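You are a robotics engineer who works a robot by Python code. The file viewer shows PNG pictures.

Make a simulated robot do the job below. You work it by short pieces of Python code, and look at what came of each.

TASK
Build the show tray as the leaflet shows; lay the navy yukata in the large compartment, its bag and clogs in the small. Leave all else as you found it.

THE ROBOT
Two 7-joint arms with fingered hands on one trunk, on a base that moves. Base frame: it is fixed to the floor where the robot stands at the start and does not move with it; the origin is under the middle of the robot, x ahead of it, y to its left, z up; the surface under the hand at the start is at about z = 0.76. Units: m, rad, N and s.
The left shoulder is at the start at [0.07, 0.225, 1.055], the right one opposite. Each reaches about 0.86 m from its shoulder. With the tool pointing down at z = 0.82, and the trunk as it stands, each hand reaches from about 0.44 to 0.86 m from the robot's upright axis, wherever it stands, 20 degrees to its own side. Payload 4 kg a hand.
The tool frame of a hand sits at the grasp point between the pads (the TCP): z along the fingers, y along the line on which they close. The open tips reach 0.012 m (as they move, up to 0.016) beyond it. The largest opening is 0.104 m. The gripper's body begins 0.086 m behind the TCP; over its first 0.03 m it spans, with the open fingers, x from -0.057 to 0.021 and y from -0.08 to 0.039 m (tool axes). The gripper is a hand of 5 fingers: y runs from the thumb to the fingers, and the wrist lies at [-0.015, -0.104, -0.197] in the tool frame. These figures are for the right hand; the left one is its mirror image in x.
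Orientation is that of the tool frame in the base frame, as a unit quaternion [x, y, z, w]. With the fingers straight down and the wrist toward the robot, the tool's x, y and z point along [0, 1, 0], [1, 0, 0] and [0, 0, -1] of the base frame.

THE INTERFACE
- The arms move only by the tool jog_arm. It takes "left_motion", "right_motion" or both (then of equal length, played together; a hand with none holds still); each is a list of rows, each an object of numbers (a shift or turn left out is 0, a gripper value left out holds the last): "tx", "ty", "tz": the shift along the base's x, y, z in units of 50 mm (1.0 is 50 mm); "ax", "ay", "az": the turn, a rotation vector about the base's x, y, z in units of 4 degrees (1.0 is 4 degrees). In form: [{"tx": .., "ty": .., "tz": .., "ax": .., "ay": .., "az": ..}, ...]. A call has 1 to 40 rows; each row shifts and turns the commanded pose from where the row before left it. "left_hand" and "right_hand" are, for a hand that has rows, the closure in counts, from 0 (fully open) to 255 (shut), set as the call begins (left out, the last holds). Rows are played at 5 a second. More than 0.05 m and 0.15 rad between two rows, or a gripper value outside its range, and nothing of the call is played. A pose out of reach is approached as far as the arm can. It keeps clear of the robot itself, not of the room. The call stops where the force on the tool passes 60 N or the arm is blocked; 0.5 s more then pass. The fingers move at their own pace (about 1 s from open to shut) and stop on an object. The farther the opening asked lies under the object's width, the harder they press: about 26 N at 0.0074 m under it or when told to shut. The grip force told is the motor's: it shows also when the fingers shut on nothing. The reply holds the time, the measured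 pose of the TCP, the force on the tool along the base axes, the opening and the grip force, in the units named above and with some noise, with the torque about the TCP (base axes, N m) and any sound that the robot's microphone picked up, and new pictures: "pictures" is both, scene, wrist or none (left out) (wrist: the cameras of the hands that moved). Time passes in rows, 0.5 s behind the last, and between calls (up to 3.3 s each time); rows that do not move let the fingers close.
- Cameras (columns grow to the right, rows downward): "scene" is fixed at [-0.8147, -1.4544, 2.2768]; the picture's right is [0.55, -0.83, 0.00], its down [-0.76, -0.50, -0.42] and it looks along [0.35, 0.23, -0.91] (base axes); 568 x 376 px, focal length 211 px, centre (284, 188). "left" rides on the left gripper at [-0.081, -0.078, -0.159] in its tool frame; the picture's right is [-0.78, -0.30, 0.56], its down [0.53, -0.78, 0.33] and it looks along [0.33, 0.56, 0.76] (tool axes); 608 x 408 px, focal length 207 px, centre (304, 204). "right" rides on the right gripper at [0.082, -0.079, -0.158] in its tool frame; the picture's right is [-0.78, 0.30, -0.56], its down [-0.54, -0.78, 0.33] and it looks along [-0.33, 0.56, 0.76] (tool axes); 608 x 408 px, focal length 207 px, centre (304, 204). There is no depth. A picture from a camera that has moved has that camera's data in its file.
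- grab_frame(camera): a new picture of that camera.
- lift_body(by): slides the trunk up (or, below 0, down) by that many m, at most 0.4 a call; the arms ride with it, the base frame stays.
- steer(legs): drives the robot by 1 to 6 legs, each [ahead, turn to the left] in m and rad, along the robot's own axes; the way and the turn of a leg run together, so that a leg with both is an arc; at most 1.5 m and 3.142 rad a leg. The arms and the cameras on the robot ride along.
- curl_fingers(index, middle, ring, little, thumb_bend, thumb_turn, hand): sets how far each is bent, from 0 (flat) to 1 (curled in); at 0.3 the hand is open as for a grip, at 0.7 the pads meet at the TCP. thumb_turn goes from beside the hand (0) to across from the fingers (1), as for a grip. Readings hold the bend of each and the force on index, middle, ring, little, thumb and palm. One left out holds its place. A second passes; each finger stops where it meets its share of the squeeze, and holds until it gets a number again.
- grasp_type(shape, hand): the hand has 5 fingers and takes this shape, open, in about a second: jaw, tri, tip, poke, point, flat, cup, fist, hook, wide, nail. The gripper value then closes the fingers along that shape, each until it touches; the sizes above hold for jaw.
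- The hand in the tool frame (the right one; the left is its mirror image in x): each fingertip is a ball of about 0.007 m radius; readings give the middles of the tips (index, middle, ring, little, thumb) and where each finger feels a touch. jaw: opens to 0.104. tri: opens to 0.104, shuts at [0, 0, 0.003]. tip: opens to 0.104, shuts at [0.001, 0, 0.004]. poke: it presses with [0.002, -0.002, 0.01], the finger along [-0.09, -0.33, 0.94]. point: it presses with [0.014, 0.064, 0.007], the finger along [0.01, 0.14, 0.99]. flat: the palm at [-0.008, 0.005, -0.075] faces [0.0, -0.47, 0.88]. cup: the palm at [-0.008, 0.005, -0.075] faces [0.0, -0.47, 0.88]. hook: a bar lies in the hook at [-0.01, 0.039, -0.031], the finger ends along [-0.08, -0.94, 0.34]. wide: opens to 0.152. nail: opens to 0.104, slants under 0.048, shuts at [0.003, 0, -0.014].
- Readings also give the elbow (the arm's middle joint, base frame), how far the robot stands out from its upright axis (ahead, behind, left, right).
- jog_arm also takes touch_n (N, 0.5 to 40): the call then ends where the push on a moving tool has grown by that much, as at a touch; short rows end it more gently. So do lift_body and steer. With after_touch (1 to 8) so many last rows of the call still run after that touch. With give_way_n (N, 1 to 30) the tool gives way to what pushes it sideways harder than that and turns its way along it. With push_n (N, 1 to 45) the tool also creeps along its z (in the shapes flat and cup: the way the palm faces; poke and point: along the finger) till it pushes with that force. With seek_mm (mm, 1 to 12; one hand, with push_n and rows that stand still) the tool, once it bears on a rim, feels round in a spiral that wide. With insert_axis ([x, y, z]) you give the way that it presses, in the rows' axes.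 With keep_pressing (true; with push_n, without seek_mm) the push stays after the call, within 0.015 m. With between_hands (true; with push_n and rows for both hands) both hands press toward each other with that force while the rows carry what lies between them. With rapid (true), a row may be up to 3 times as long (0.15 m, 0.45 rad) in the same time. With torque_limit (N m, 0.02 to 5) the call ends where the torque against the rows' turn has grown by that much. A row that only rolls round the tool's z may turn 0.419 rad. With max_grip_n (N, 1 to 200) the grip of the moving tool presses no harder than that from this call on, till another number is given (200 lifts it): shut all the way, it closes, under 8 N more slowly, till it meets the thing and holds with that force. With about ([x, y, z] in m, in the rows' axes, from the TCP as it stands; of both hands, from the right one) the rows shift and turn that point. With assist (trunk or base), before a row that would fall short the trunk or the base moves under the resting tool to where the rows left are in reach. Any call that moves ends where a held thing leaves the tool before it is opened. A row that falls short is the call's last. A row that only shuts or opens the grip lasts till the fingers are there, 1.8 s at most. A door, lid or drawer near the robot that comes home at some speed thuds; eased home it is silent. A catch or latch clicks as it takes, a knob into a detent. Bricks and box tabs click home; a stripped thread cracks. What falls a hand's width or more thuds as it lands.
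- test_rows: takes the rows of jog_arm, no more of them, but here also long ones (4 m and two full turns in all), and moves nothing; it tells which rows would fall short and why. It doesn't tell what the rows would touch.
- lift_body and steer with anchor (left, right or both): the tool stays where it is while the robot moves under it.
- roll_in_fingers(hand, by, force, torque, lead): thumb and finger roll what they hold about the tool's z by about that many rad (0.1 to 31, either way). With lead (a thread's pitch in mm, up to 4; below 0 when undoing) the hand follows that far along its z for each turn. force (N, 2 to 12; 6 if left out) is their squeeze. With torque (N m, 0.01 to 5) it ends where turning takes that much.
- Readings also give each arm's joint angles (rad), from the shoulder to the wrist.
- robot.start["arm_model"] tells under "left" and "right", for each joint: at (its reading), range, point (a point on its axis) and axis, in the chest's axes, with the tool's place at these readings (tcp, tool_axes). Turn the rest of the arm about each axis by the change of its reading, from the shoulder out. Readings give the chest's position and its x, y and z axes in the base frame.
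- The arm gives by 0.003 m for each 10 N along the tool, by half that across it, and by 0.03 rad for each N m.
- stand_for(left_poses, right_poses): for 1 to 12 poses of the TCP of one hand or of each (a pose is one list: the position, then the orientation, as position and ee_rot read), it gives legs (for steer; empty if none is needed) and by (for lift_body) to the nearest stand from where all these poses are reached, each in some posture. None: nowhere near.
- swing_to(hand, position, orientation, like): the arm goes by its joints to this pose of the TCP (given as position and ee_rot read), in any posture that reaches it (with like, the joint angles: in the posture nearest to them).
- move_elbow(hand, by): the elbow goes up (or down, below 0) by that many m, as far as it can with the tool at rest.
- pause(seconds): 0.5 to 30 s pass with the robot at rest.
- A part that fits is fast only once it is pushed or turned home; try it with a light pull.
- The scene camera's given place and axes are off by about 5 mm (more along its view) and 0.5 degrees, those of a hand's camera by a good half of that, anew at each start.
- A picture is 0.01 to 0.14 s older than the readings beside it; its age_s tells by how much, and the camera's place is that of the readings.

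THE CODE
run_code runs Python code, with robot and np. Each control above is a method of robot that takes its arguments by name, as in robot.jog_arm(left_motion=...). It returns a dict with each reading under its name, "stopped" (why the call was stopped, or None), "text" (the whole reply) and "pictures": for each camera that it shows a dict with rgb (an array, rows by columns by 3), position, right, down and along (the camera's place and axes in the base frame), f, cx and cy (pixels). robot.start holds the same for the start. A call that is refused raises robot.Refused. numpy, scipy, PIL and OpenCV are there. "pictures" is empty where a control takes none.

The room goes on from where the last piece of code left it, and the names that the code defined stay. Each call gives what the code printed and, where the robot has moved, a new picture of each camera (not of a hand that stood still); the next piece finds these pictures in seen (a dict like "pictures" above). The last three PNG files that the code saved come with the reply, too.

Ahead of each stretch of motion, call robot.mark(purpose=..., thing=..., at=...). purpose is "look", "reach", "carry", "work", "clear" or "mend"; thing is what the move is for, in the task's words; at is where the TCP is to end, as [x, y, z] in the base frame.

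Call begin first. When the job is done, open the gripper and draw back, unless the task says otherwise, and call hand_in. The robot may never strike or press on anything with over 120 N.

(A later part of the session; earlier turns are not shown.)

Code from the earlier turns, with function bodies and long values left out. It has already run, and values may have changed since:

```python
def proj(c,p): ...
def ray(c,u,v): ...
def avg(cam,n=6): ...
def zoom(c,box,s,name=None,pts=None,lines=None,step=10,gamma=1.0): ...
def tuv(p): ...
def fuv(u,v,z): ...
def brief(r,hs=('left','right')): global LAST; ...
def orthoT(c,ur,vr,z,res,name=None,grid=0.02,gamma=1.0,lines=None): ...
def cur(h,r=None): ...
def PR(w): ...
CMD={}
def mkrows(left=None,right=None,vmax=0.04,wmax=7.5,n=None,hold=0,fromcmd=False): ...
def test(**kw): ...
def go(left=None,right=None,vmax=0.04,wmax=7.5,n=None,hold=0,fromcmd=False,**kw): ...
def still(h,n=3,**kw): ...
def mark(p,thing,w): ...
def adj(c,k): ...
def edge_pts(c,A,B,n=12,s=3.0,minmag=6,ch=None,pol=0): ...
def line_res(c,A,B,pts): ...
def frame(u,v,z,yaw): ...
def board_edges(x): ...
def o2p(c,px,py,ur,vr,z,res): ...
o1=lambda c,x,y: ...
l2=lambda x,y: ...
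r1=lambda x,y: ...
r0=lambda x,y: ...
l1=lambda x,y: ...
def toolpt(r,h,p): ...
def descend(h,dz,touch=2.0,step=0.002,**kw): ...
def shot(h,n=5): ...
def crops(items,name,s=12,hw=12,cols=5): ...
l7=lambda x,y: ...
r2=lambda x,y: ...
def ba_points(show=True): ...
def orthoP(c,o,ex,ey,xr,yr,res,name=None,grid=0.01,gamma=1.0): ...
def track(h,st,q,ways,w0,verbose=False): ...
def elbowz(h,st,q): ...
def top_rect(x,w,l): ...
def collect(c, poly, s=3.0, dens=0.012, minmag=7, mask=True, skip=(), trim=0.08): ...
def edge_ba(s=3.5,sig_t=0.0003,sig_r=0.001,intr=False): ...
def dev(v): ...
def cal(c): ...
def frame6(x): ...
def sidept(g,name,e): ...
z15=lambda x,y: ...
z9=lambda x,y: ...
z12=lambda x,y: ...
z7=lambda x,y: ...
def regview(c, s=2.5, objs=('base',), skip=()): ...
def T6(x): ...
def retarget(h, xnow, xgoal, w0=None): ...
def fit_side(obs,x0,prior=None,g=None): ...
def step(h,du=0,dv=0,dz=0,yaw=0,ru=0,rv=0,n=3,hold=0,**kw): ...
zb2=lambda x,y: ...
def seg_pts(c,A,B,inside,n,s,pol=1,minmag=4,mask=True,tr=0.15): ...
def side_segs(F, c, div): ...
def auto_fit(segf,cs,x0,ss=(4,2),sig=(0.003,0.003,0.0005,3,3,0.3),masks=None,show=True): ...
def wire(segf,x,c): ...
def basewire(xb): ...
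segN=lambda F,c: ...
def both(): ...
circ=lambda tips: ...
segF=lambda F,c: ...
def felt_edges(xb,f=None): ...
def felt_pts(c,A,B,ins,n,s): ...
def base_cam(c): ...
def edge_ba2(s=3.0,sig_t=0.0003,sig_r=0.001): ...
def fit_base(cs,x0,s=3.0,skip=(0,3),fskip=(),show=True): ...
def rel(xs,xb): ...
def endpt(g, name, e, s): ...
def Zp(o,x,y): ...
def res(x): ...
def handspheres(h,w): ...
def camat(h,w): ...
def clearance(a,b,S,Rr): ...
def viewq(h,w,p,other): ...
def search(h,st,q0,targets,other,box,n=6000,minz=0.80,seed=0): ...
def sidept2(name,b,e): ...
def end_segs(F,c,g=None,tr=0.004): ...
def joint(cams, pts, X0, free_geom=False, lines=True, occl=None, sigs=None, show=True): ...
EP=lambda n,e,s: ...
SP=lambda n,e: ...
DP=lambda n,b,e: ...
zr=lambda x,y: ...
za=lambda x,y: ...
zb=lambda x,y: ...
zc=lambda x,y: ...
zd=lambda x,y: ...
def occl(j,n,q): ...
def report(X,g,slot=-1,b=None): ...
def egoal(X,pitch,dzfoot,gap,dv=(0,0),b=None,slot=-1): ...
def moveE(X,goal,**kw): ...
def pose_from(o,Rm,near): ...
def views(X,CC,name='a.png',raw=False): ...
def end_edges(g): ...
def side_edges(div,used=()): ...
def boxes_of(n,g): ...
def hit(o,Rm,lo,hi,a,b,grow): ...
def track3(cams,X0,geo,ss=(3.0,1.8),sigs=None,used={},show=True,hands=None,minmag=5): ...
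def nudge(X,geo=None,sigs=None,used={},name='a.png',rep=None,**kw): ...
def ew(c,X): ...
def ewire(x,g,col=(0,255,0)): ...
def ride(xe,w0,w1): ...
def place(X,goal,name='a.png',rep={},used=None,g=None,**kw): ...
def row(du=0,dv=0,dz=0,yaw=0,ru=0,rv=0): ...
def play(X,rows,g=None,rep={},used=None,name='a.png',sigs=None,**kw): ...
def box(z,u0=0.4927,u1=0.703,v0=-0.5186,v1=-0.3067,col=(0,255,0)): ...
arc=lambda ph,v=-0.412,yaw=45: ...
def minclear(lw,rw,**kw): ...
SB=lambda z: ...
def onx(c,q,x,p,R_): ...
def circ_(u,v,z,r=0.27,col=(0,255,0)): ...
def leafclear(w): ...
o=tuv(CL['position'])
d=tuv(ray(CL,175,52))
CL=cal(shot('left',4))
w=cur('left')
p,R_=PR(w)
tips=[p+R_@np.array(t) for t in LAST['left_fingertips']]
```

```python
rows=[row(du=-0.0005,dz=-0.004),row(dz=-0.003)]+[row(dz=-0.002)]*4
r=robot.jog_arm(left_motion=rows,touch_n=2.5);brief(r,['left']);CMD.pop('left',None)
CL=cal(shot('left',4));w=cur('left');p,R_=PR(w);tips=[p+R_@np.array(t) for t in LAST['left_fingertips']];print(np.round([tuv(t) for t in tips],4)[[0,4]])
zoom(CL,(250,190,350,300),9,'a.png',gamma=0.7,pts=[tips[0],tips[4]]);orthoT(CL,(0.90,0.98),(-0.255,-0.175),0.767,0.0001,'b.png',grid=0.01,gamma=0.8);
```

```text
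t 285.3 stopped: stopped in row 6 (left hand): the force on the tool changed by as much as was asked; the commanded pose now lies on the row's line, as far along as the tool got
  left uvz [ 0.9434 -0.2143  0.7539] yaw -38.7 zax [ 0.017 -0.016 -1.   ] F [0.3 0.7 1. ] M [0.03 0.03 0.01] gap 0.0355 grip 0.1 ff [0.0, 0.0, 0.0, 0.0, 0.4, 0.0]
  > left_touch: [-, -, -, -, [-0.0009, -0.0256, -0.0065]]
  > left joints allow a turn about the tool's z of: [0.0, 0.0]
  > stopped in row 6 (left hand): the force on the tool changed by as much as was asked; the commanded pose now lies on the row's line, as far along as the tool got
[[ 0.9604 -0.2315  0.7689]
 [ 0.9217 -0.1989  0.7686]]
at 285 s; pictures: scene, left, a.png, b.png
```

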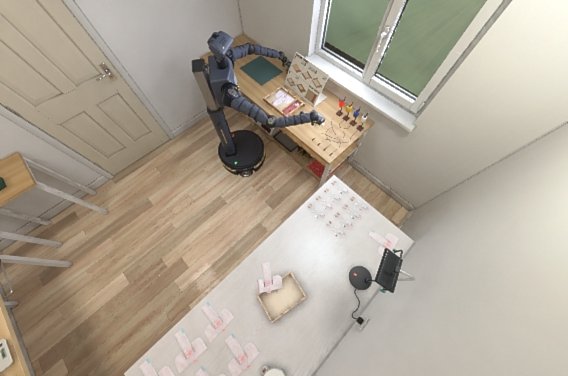

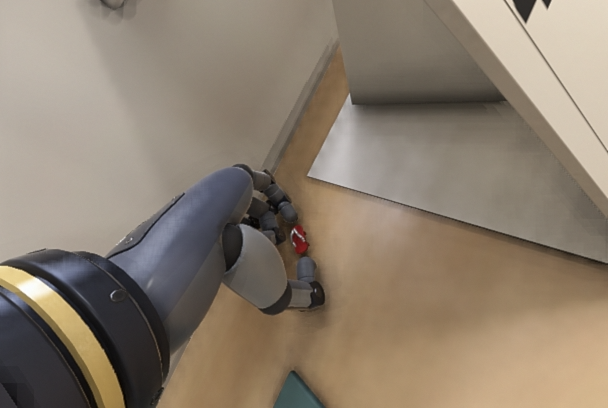

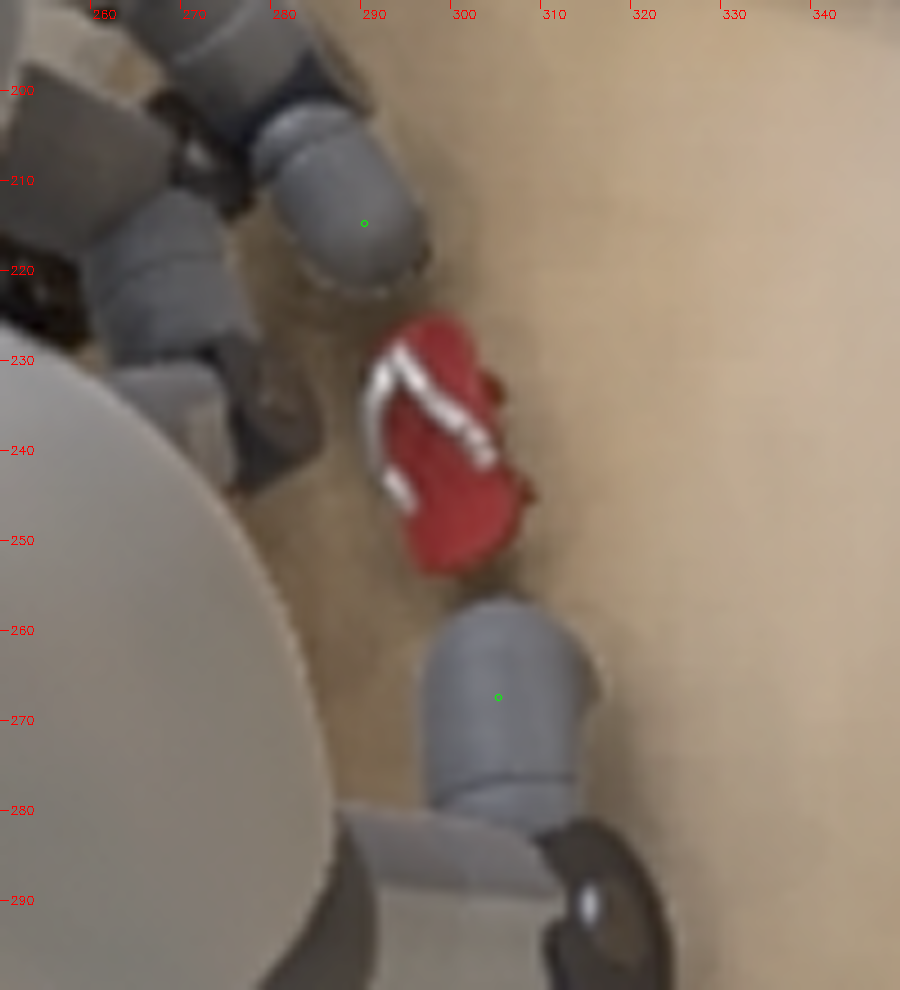

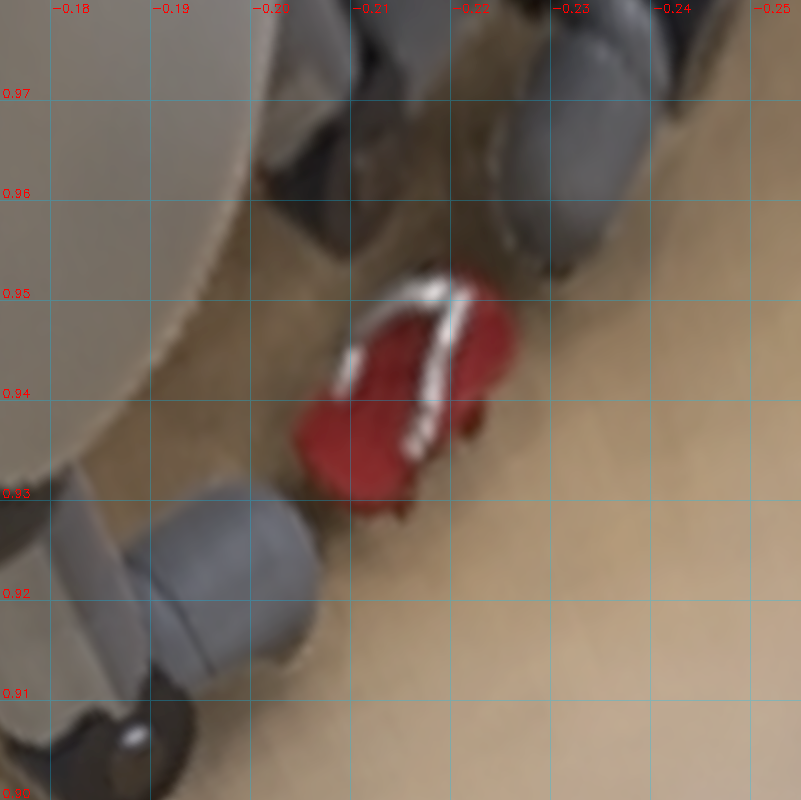

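```python
mark('reach','second clog',(0.9434,-0.2143,0.7539))
r=still('left',6,left_hand=255,max_grip_n=5,push_n=3)
brief(r,['left'])
print(r['text'][:1800])
```

```text
t 287.6 stopped: None
  left uvz [ 0.9436 -0.2142  0.7527] yaw -38.7 zax [ 0.017 -0.016 -1.   ] F [-0.4 -0.2  3.2] M [0.01 0.01 0.01] gap 0.02 grip 5.4 ff [5.7, 0.0, 0.0, 0.0, 6.6, 0.1]
  > left_touch: [[-0.0034, 0.0126, -0.0128], -, -, -, [-0.0022, -0.0141, -0.0135]]
  > left joints allow a turn about the tool's z of: [0.0, 0.0]
t 287.6 stopped: None
  left uvz [ 0.9436 -0.2142  0.7527] yaw -38.7 zax [ 0.017 -0.016 -1.   ] F [-0.4 -0.2  3.2] M [0.01 0.01 0.01] gap 0.02 grip 5.4 ff [5.7, 0.0, 0.0, 0.0, 6.6, 0.1]
  > left_touch: [[-0.0034, 0.0126, -0.0128], -, -, -, [-0.0022, -0.0141, -0.0135]]
  > left joints allow a turn about the tool's z of: [0.0, 0.0]
time: 287.6
left_position: [0.8799, -0.4026, 0.7527]
left_ee_rot: [0.941, 0.338, 0.003, 0.011]
left_wrist_force: [-0.4, -0.1, 3.2]
left_mean force: [-0.01, 0.1, 3.08]
left_moment: [0.01, 0.01, 0.01]
left_finger_gap: 0.02
left_gripper_force: 5.4
left_shape: nail
left_bend: [0.72, 0.99, 1.0, 1.0, 0.5, 1.0]
left_finger forces: [5.7, 0.0, 0.0, 0.0, 6.6, 0.1]
left_fingertips: [[-0.0037, 0.0166, -0.0142], [0.0094, -0.003, -0.0571], [0.0251, -0.0053, -0.064], [0.0372, -0.0051, -0.0705], [-0.0029, -0.0191, -0.0147]]
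left_touch: [[-0.0034, 0.0126, -0.0128], -, -, -, [-0.0022, -0.0141, -0.0135]]
left_joint angles: [1.11, 0.845, -1.438, 0.881, 1.566, -0.546, -0.14]
left_elbow: [0.6046, -0.1137, 1.0561]
right_position: [0.3261, -0.9797, 0.8839]
right_ee_rot: [0.654, 0.757, -0.001, -0.003]
right_wrist_force: [0.3, -0.7, -0.2]
right_mean force: [-0.06, 0.31, -0.07]
right_moment: [0.0, 0.01, -0.01]
right_finger_gap: 0.0
right_gripper_force: 0.0
right_shape: poke
right_bend: [0.71, 0.93, 0.95, 0.96, 1.0, 1.0]
right_finger forces: [0.0, 0.0, 0.1, 0.0, 0.1, 0.0]
right_fingertips: [[0.003, -0.0005, 0.0026], [-0.0086, -0.0035, -0.0471], [-0.0256, -0.007, -0.0558], [-0.0383, -0.0082, -0.0605], [0.0059, -0.0032, -0.0404]]
right_joint angles: [1.152, 0.648, -0.771, 0.752, 1.496, -1.314, -1.023]
right_elbow: [0.0304, -0.7699, 1.0626]
left joints allow a turn about the tool's z of: [0.0, 0.0]
trunk travel left (down, up): [-0.655, 0.285]
robot x, y, heading: [0.0838, -0.2485, -0.771]
stands out: [0.746, 0.27, 0.526, 0.505]
chest position: [0.0852, -0.2466, 1.1595]
chest axes: [[0.7172, -0.6969, 0.0002], [0.6969, 0.7172, 0.0002], [-0.0003, 0.0, 1.0]]
at 288 s; pictures: scene, left
```

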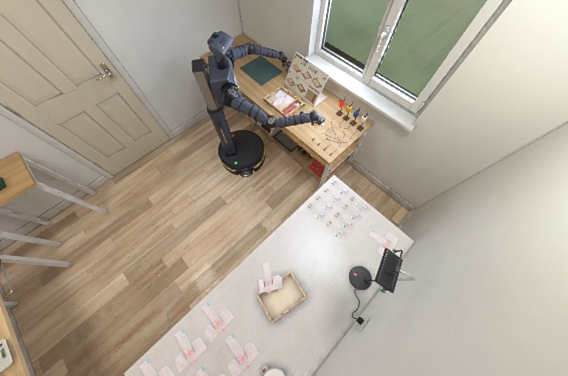

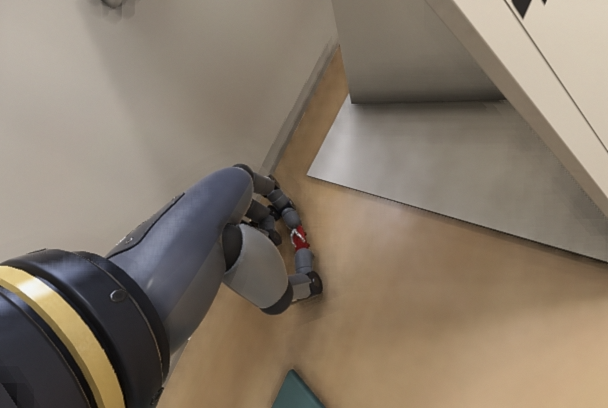

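```python
mark('carry','second clog',(0.561,-0.552,0.765))
r=robot.jog_arm(left_motion=[row(dz=0.008)]*4)
brief(r,['left'])
print(cur('left'))
```

```text
t 288.9 stopped: None
  left uvz [ 0.9422 -0.2134  0.7824] yaw -38.7 zax [ 0.017 -0.016 -1.   ] F [ 0.4  0.3 -0.8] M [ 0.01 -0.01  0.  ] gap 0.0192 grip 5.0 ff [4.0, 0.1, 0.0, 0.1, 7.8, 0.0]
  > left_touch: [[-0.0033, 0.0119, -0.0125], -, -, -, [-0.0044, -0.0135, -0.0088]]
  > left joints allow a turn about the tool's z of: [0.0, 0.0]
[  0.9422  -0.2134   0.7824 -38.6854  -1.3026  -0.1026]
at 289 s; pictures: scene, left
```

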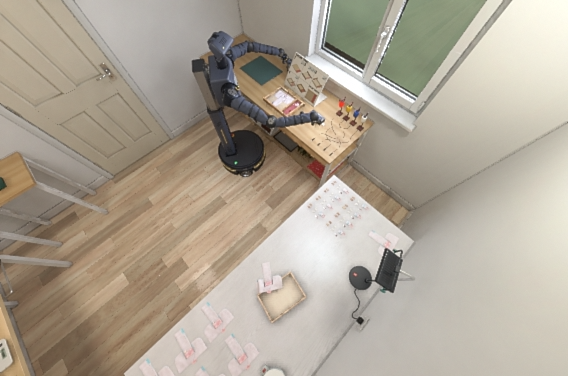

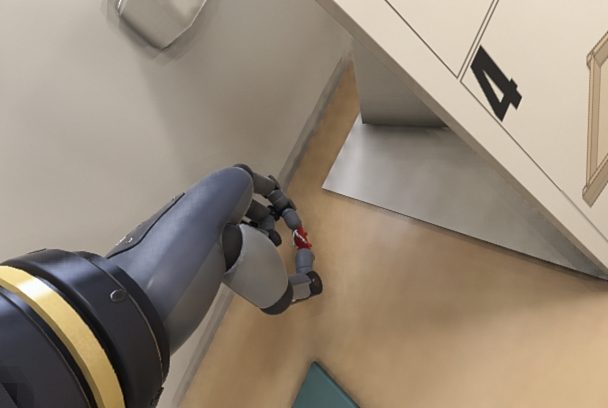

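```python
c=cal(shot('left',4))
zoom(c,(262,200,342,290),8,'hold.png')
ways=[(0.925,-0.197,0.797,-40),(0.87,-0.165,0.815,-40),(0.75,-0.175,0.83,-35),(0.64,-0.42,0.825,-12),(0.563,-0.545,0.81,0),(0.561,-0.552,0.797,0)]
test(left=ways,vmax=0.032)
rows,paths=mkrows(ways,None,0.032,7.5,None,0,False)
for w in paths['left']: print(np.round(w,3),np.round(leafclear(w),3))
```

```text
23 rows: every row is in reach
left fingertips at the last pose, as now bent (base frame): [[0.452, -0.662, 0.812], [0.436, -0.646, 0.855], [0.437, -0.63, 0.862], [0.438, -0.618, 0.868], [0.418, -0.655, 0.813]]
[  0.942  -0.213   0.782 -38.685  -1.303  -0.103] [0.036 0.017]
[  0.938  -0.209   0.787 -39.176  -0.816  -0.064] [0.044 0.021]
[  0.922  -0.195   0.798 -40.      0.      0.   ] [0.067 0.035]
[  0.899  -0.176   0.808 -40.      0.      0.   ] [0.07  0.059]
[  0.871  -0.165   0.815 -40.      0.      0.   ] [0.07  0.087]
[  0.84   -0.166   0.82  -39.532   0.      0.   ] [0.063 0.118]
[  0.809  -0.168   0.825 -38.439   0.      0.   ] [0.059 0.149]
[  0.778  -0.171   0.828 -36.894   0.      0.   ] [0.062 0.181]
[  0.747  -0.176   0.83  -34.692   0.      0.   ] [0.073 0.213]
[  0.723  -0.196   0.83  -31.7     0.      0.   ] [0.075 0.238]
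[  0.708  -0.223   0.829 -28.867   0.      0.   ] [0.074 0.254]
[  0.697  -0.253   0.829 -26.209   0.      0.   ] [0.075 0.266]
[  0.687  -0.283   0.828 -23.652   0.      0.   ] [0.081 0.277]
[  0.678  -0.313   0.828 -21.146   0.      0.   ] [0.089 0.288]
[  0.669  -0.343   0.827 -18.656   0.      0.   ] [0.097 0.298]
[  0.66   -0.373   0.826 -16.151   0.      0.   ] [0.105 0.309]
[  0.648  -0.403   0.826 -13.599   0.      0.   ] [0.114 0.322]
[  0.634  -0.431   0.825 -10.936   0.      0.   ] [0.126 0.338]
[ 0.617 -0.457  0.823 -7.999  0.     0.   ] [0.141 0.357]
[ 0.6   -0.483  0.822 -5.017  0.     0.   ] [0.155 0.375]
[ 0.582 -0.509  0.819 -2.249  0.     0.   ] [0.169 0.392]
[ 0.567 -0.536  0.813 -0.217  0.     0.   ] [0.181 0.408]
[ 0.562 -0.55   0.803  0.     0.     0.   ] [0.182 0.413]
[ 0.561 -0.552  0.797  0.     0.     0.   ] [0.18  0.414]
at 289 s; pictures: scene, hold.png
```

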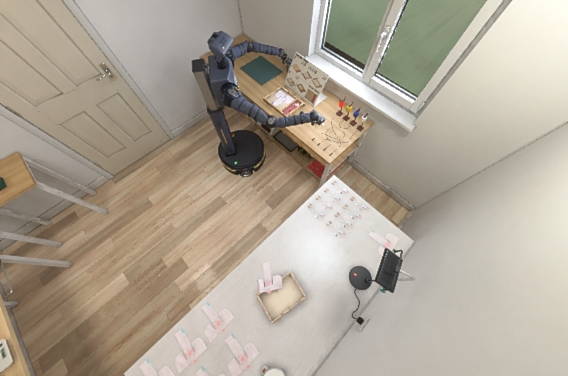

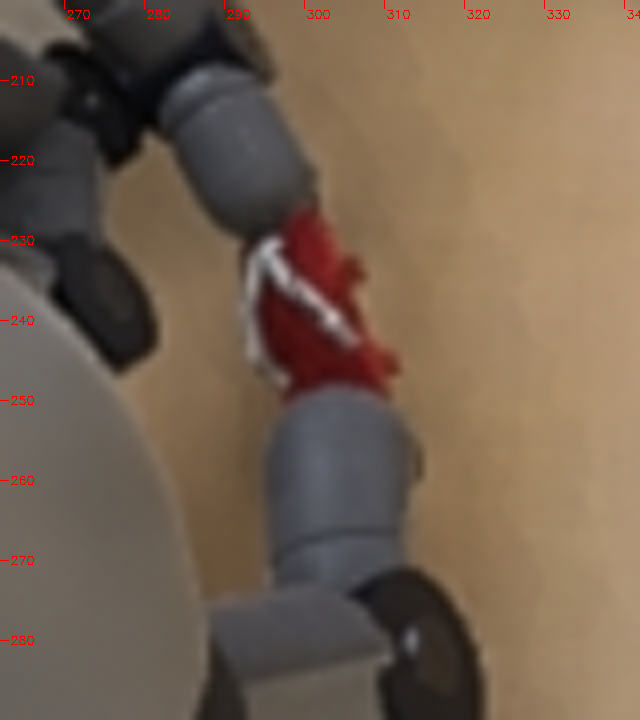

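```python
r=go(left=ways,vmax=0.032)
CL,CR=both()
zoom(CL,(240,170,380,310),6,'l.png')
p=proj(CR,fuv(0.56,-0.56,0.78)); print(p)
x,y=int(p[0]),int(p[1])
zoom(CR,(max(0,x-70),max(0,y-60),x+70,y+60),6,'r.png')
```

```text
t 293.8 stopped: None
  left uvz [ 0.5613 -0.5523  0.7982] yaw 0.2 zax [ 0.01   0.002 -1.   ] F [ 0.2 -0.5  0.2] M [-0.01 -0.01  0.01] gap 0.0191 grip 5.5 ff [4.5, 0.1, 0.1, 0.0, 4.5, 0.0]
  > left_touch: [[-0.0023, 0.0109, -0.0137], -, -, -, [-0.0007, -0.0131, -0.0084]]
  > left joints allow a turn about the tool's z of: [3.316, -1.047]
[100.2122  34.259 ]
at 294 s; pictures: scene, left, l.png, r.png
```

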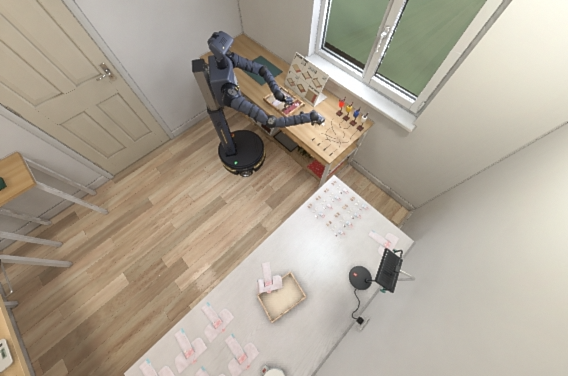

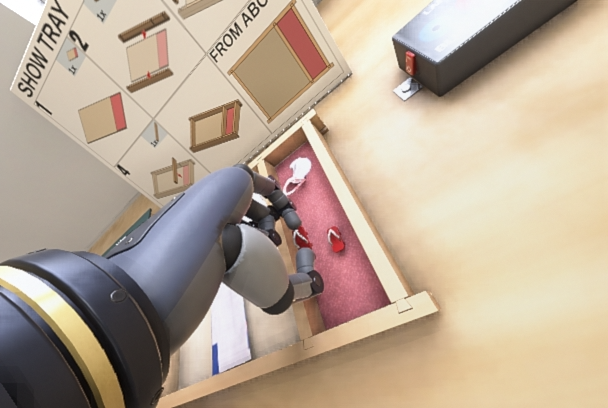

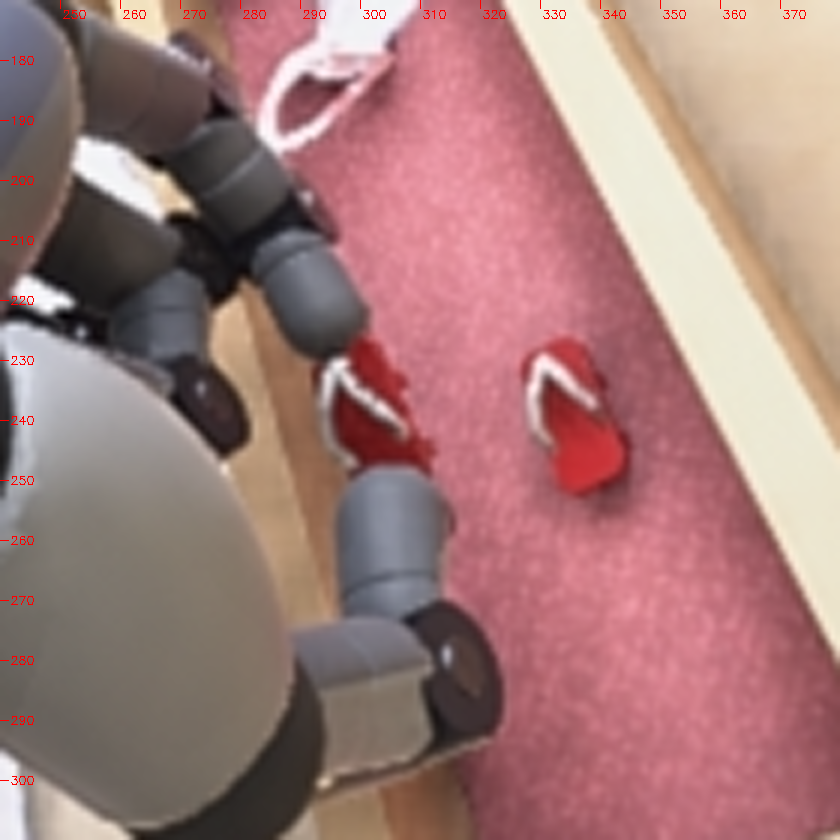

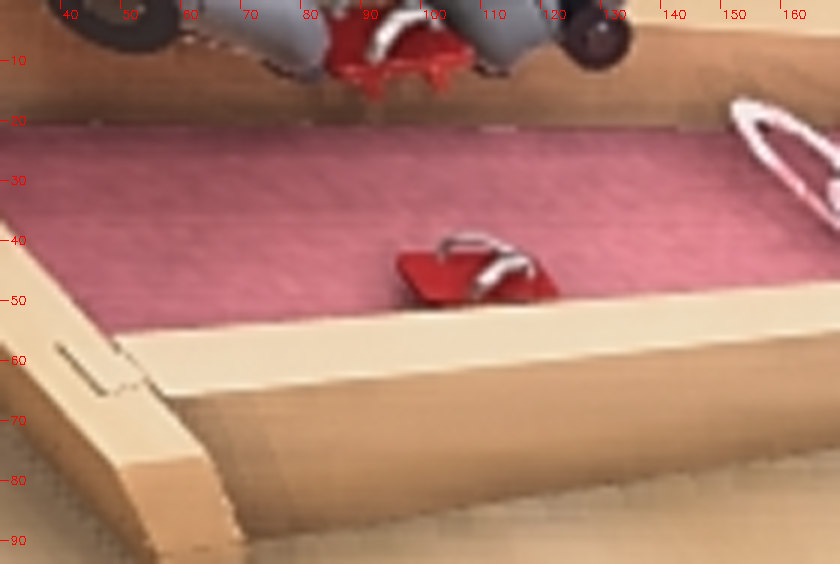

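```python
rows=[row(dz=-0.005,dv=-0.0003)]*4+[row(dz=-0.0023)]*7
r=robot.jog_arm(left_motion=rows,touch_n=1.2); brief(r,['left']); CMD.pop('left',None)
CL,CR=both()
zoom(CL,(240,170,380,310),6,'l.png')
zoom(CR,(30,0,170,94),6,'r.png')
```

```text
t 296.6 stopped: stopped in row 11 (left hand): the force on the tool changed by as much as was asked; the commanded pose now lies on the row's line, as far along as the tool got
  left uvz [ 0.5624 -0.5545  0.7673] yaw 0.0 zax [ 0.008  0.001 -1.   ] F [0.1 0.3 1.2] M [0.01 0.01 0.  ] gap 0.0188 grip 5.2 ff [5.1, 0.1, 0.0, 0.0, 5.2, 0.1]
  > left_touch: [[-0.0014, 0.0125, -0.0115], -, -, -, [0.0003, -0.0127, -0.0093]]
  > left joints allow a turn about the tool's z of: [1.745, -0.698]
  > stopped in row 11 (left hand): the force on the tool changed by as much as was asked; the commanded pose now lies on the row's line, as far along as the tool got
at 297 s; pictures: scene, left, l.png, r.png
```

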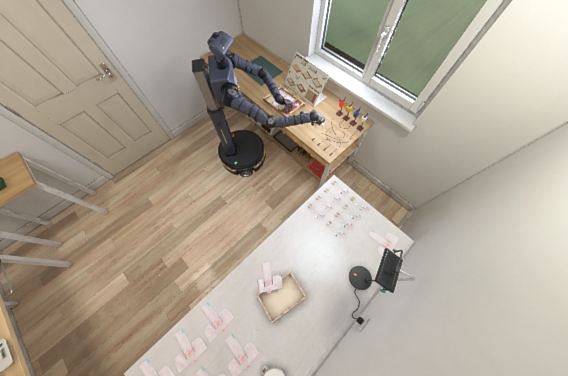

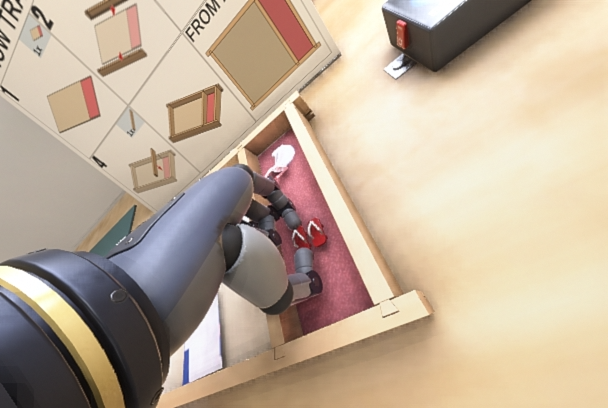

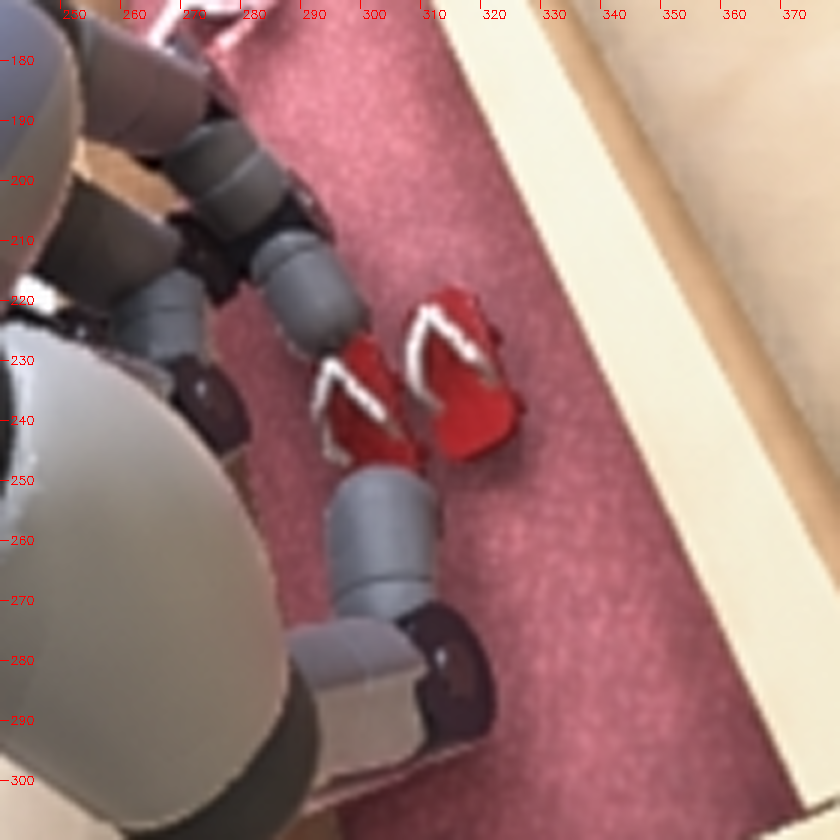

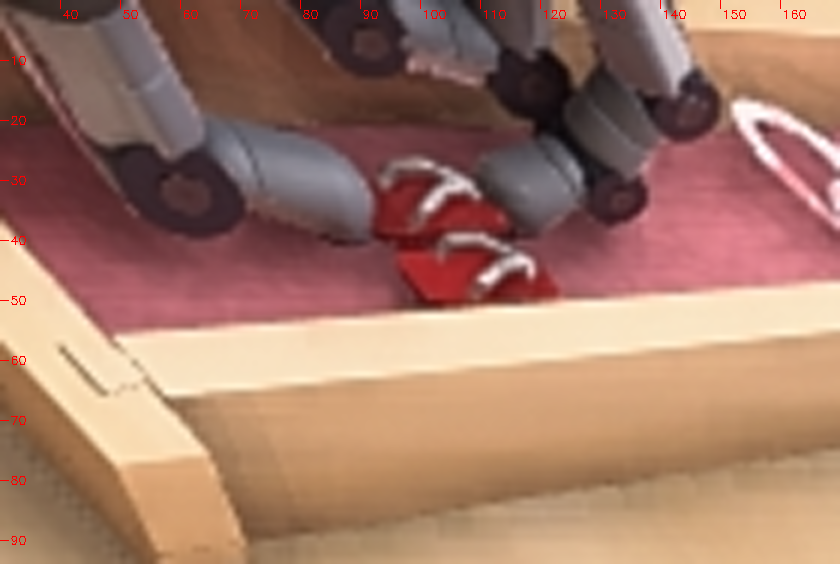

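```python
mark('clear','second clog',(0.562,-0.554,0.82))
r=robot.jog_arm(left_motion=[row()]*2+[row(dz=0.005),row(dz=0.009),row(dz=0.013),row(dz=0.015),row(dz=0.012)],left_hand=172,max_grip_n=200); brief(r,['left']); CMD.pop('left',None)
CL,CR=both()
zoom(CL,(250,170,400,320),6,'l.png')
zoom(CR,(30,0,230,110),5,'r.png')
```

```text
t 299.4 stopped: None
  left uvz [ 0.5616 -0.5524  0.8217] yaw 0.0 zax [ 0.008  0.001 -1.   ] F [0.3 0.3 0.3] M [-0.02  0.02  0.  ] gap 0.0339 grip 0.0 ff [0.0, 0.0, 0.0, 0.1, 0.1, 0.0]
  > left joints allow a turn about the tool's z of: [3.316, -1.047]
at 299 s; pictures: scene, left, l.png, r.png
```

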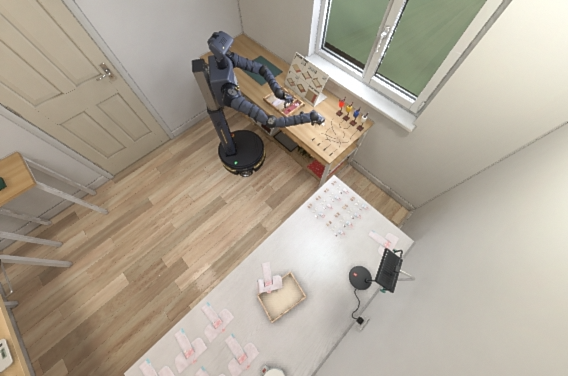

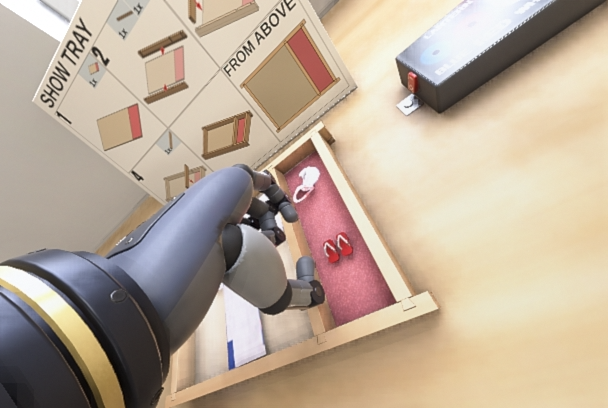

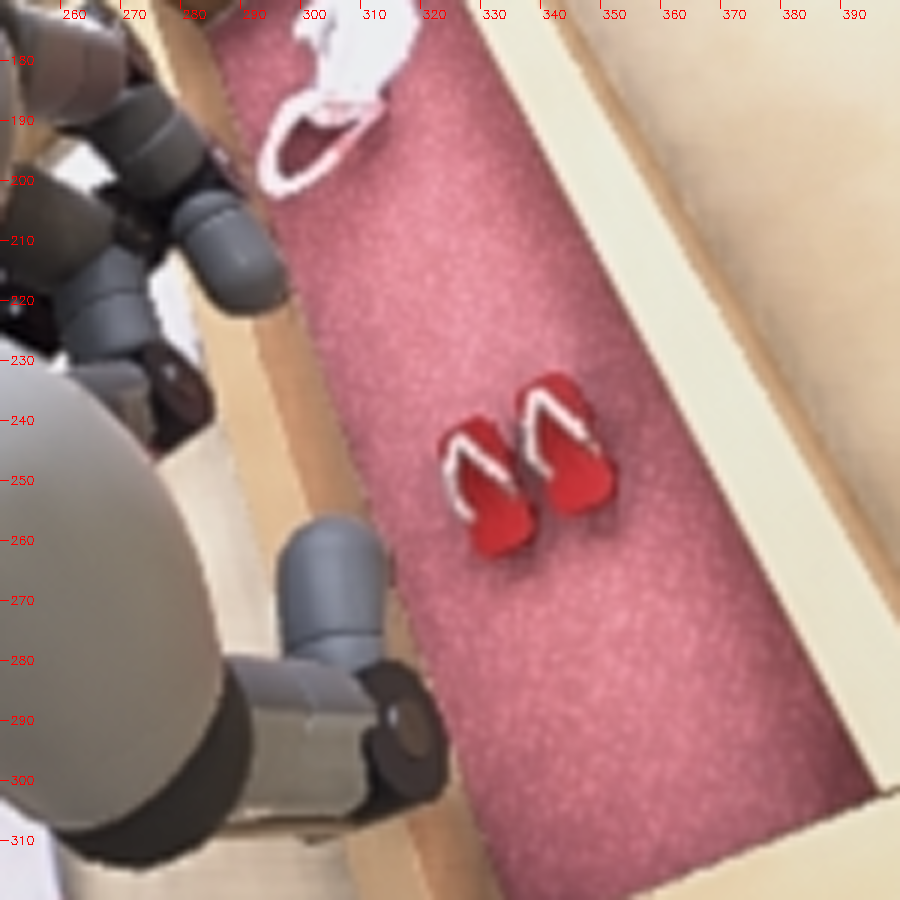

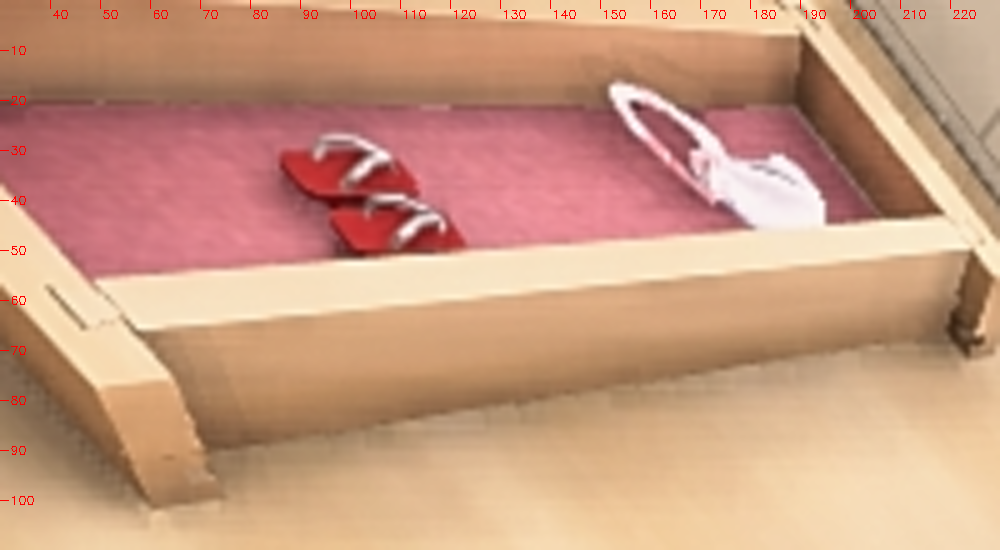

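```python
print(cur('left'),cur('right'))
from PIL import Image
Image.fromarray(np.clip(CR['rgb'],0,255).astype(np.uint8)).resize((1216,816),Image.LANCZOS).save('rfull.png')
wl=[(0.548,-0.50,0.858,-5),(0.51,-0.38,0.895,-22),(0.47,-0.27,0.91,-35)]
wr=[(0.50,-0.885,0.90,18),(0.44,-0.86,0.92,12)]
test(left=wl,right=wr,vmax=0.04)
```

```text
[ 0.5616 -0.5524  0.8217  0.0324 -0.4835  0.0498] [ 0.5198 -0.8926  0.8836 20.1496  0.3113  0.1852]
11 rows: left hand would fall short: row 8, 9, 10, 11 (row 8: joint 4 at its end (1 is at the shoulder); short by 0.01 m and 0.017 rad; the last pose is in reach with the trunk moved by 0.15 m; with assist the robot looks for a place from which the rows are in reach)
left fingertips at the last pose, as now bent (base frame): [[0.42, -0.381, 0.922], [0.409, -0.353, 0.956], [0.418, -0.34, 0.964], [0.426, -0.331, 0.97], [0.386, -0.345, 0.923]]
right fingertips at the last pose, as now bent (base frame): [[0.254, -0.927, 0.917], [0.251, -0.939, 0.967], [0.248, -0.955, 0.976], [0.247, -0.968, 0.981], [0.252, -0.924, 0.961]]
at 299 s; pictures: scene, rfull.png
```

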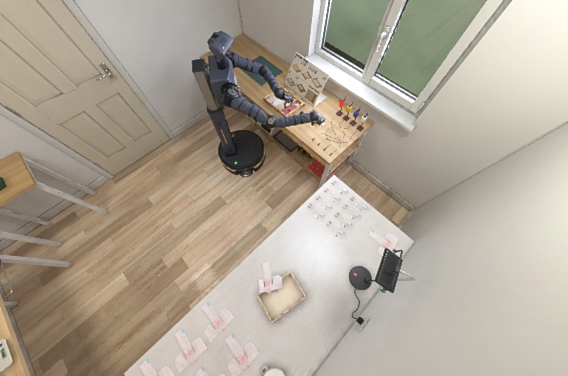

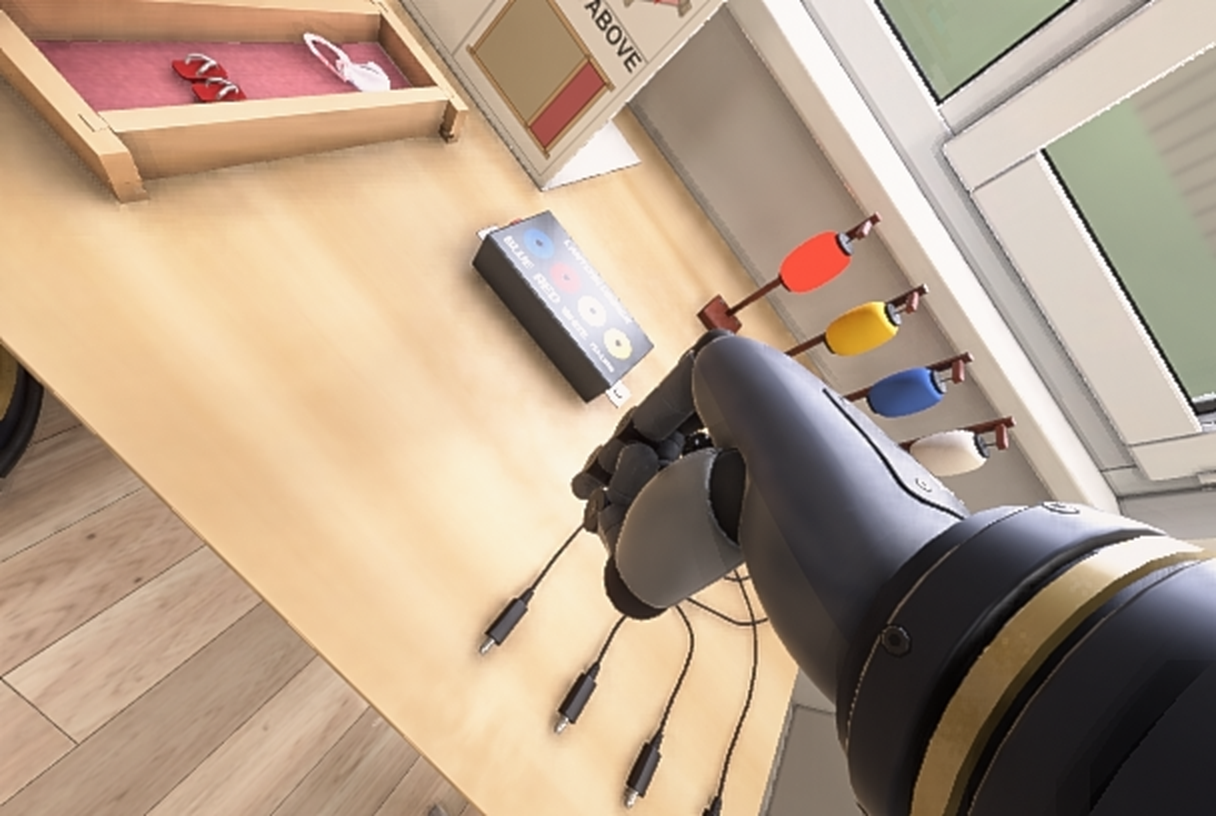

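```python
for wl in ([(0.558,-0.50,0.855,-5),(0.56,-0.36,0.885,-22),(0.56,-0.22,0.895,-40)],[(0.558,-0.50,0.855,-5),(0.56,-0.36,0.88,-22),(0.55,-0.19,0.88,-40)]):
    test(left=wl,vmax=0.04)
    print(np.round(leafclear(wl[-1]),3))
```

```text
11 rows: left hand would fall short: row 9, 10, 11 (row 9: joint 4 at its end (1 is at the shoulder); short by 0.039 m and 0.087 rad; the last pose is in reach with the trunk moved by 0.1 m; with assist the robot looks for a place from which the rows are in reach)
left fingertips at the last pose, as now bent (base frame): [[0.517, -0.352, 0.907], [0.508, -0.323, 0.941], [0.518, -0.31, 0.949], [0.526, -0.303, 0.955], [0.486, -0.313, 0.908]]
[0.226 0.398]
12 rows: left hand would fall short: row 9, 10, 11, 12 (row 9: joint 4 at its end (1 is at the shoulder); short by 0.028 m and 0.052 rad; the last pose is in reach with the trunk moved by 0.1 m; with assist the robot looks for a place from which the rows are in reach)
left fingertips at the last pose, as now bent (base frame): [[0.513, -0.321, 0.892], [0.504, -0.291, 0.926], [0.515, -0.279, 0.935], [0.523, -0.271, 0.941], [0.482, -0.281, 0.894]]
[0.237 0.408]
at 299 s; pictures: scene
```

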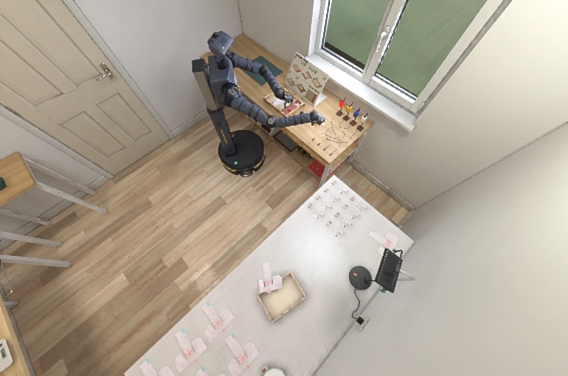

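```python
for wl in ([(0.57,-0.50,0.852,-5),(0.61,-0.37,0.875,-22),(0.65,-0.21,0.88,-45)],[(0.57,-0.50,0.852,-5),(0.60,-0.37,0.87,-20),(0.63,-0.21,0.87,-40)],[(0.57,-0.50,0.852,-5),(0.62,-0.37,0.875,-25),(0.67,-0.19,0.88,-55)]):
    test(left=wl,vmax=0.04)
    rows,paths=mkrows(wl,None,0.04,7.5,None,0,False)
    print(np.round(min(leafclear(w)[0] for w in paths['left']),3))
```

```text
12 rows: every row is in reach
left fingertips at the last pose, as now bent (base frame): [[0.605, -0.362, 0.892], [0.599, -0.331, 0.926], [0.61, -0.32, 0.934], [0.619, -0.313, 0.94], [0.578, -0.32, 0.893]]
0.144
12 rows: every row is in reach
left fingertips at the last pose, as now bent (base frame): [[0.587, -0.357, 0.882], [0.578, -0.327, 0.916], [0.589, -0.315, 0.924], [0.597, -0.307, 0.93], [0.556, -0.317, 0.883]]
0.157
13 rows: every row is in reach
left fingertips at the last pose, as now bent (base frame): [[0.625, -0.348, 0.892], [0.624, -0.317, 0.926], [0.637, -0.308, 0.934], [0.647, -0.303, 0.94], [0.605, -0.302, 0.893]]
0.13
at 299 s; pictures: scene
```

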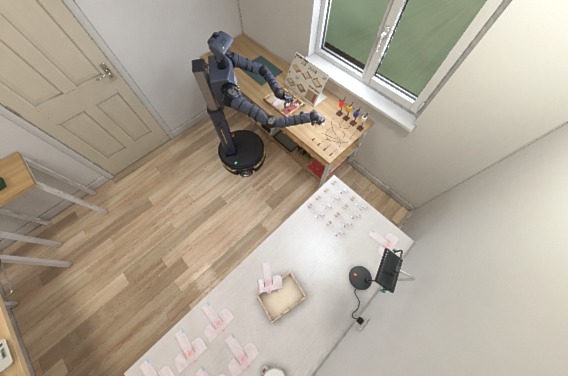

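```python
wl=[(0.57,-0.50,0.852,-5),(0.61,-0.37,0.875,-22),(0.65,-0.20,0.88,-47)]
mark('clear','show tray',(0.65,-0.20,0.88))
r=go(left=wl,vmax=0.04,left_hand=0)
CL,CR=both()
Image.fromarray(np.clip(CL['rgb'],0,255).astype(np.uint8)).resize((1216,816),Image.LANCZOS).save('lfull.png')
orthoT(CL,(0.45,0.75),(-0.65,-0.26),0.772,0.0004,'o.png')
```

```text
t 302.2 stopped: None
  left uvz [ 0.6511 -0.2002  0.8786] yaw -47.2 zax [ 0.004  0.002 -1.   ] F [0.5 0.2 0.2] M [0. 0. 0.] gap 0.1018 grip 0.1 ff [0.0, 0.1, 0.0, 0.0, 0.0, 0.0]
  > left joints allow a turn about the tool's z of: [3.665, -2.094]
at 302 s; pictures: scene, left, lfull.png, o.png
```

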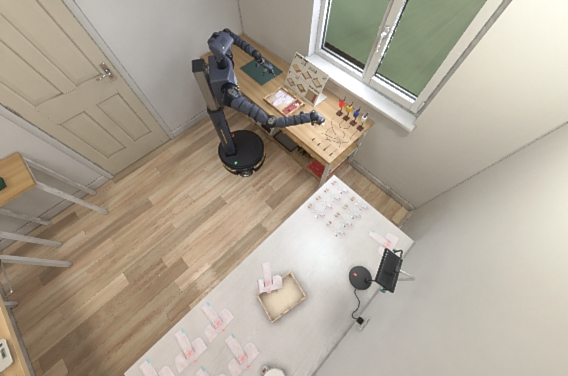

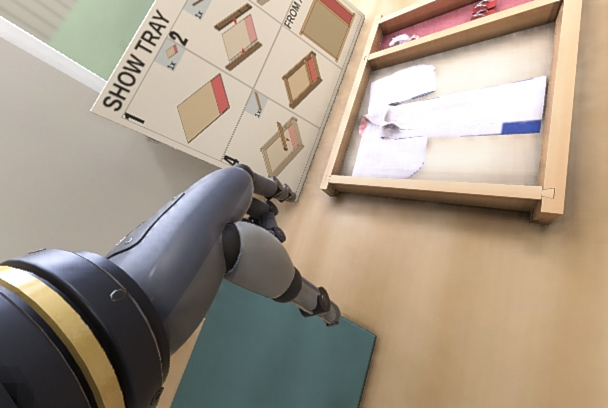

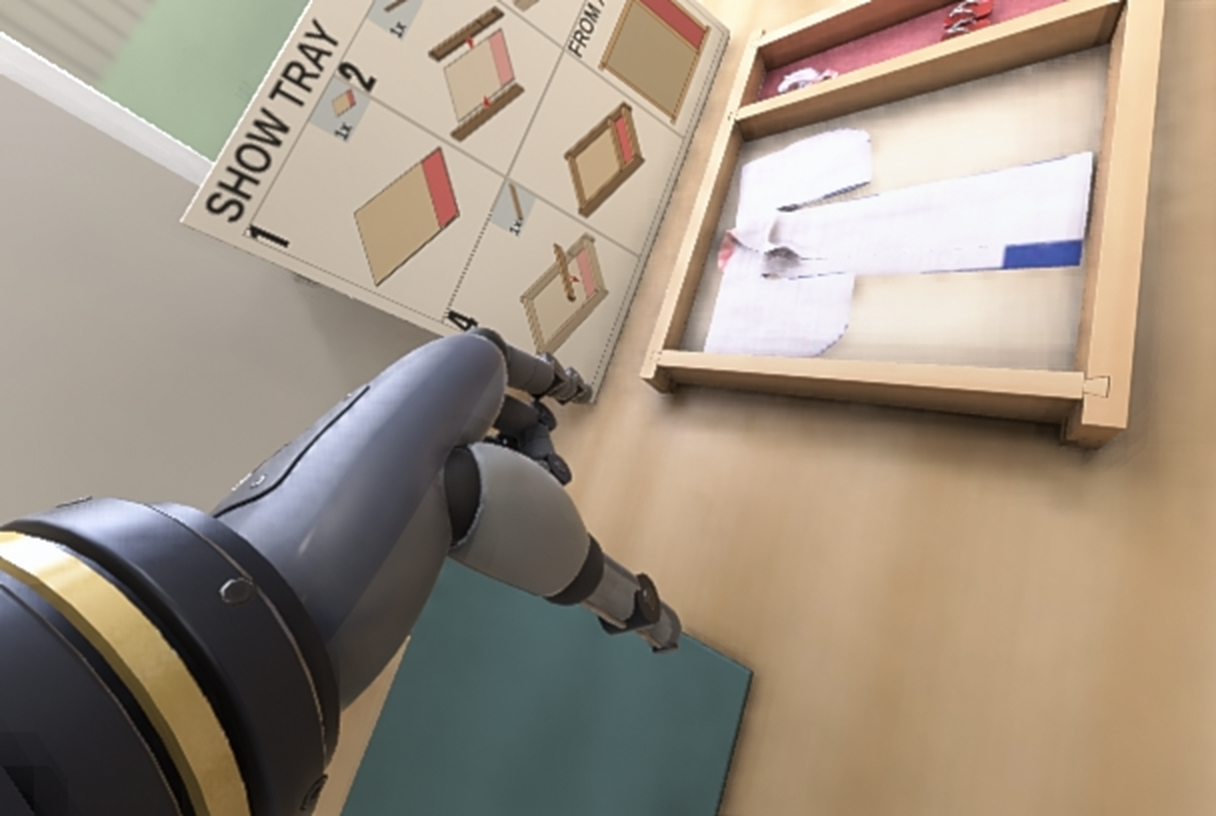

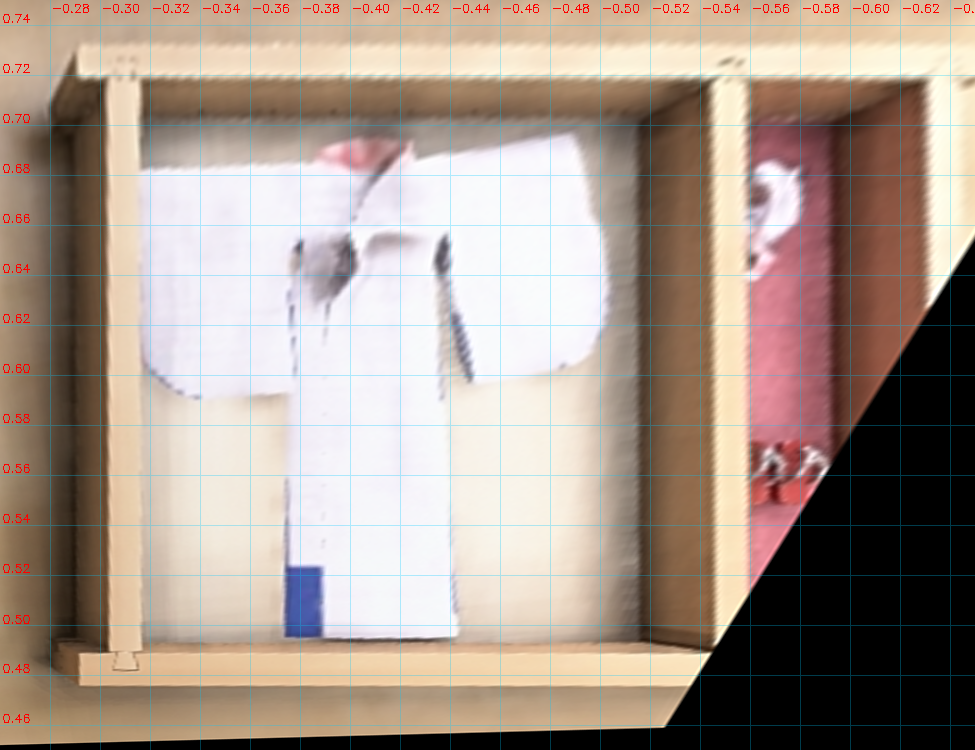

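```python
S=avg('scene')
S0=robot.start['pictures'].get('scene') if 'pictures' in robot.start else None
print(robot.start['pictures'].keys())
def up(a,box,s): 
    x0,y0,x1,y1=box
    return np.array(Image.fromarray(np.clip(a[y0:y1,x0:x1],0,255).astype(np.uint8)).resize(((x1-x0)*s,(y1-y0)*s),Image.LANCZOS))
A=up(S0['rgb'],(190,20,400,200),4);B=up(S['rgb'],(190,20,400,200),4)
Image.fromarray(np.hstack([A,B])).save('cmp.png')
A=up(S0['rgb'],(120,170,430,376),3);B=up(S['rgb'],(120,170,430,376),3)
Image.fromarray(np.hstack([A,B])).save('cmp2.png')
```

```text
dict_keys(['scene', 'right', 'left'])
at 302 s; pictures: cmp.png, cmp2.png
```

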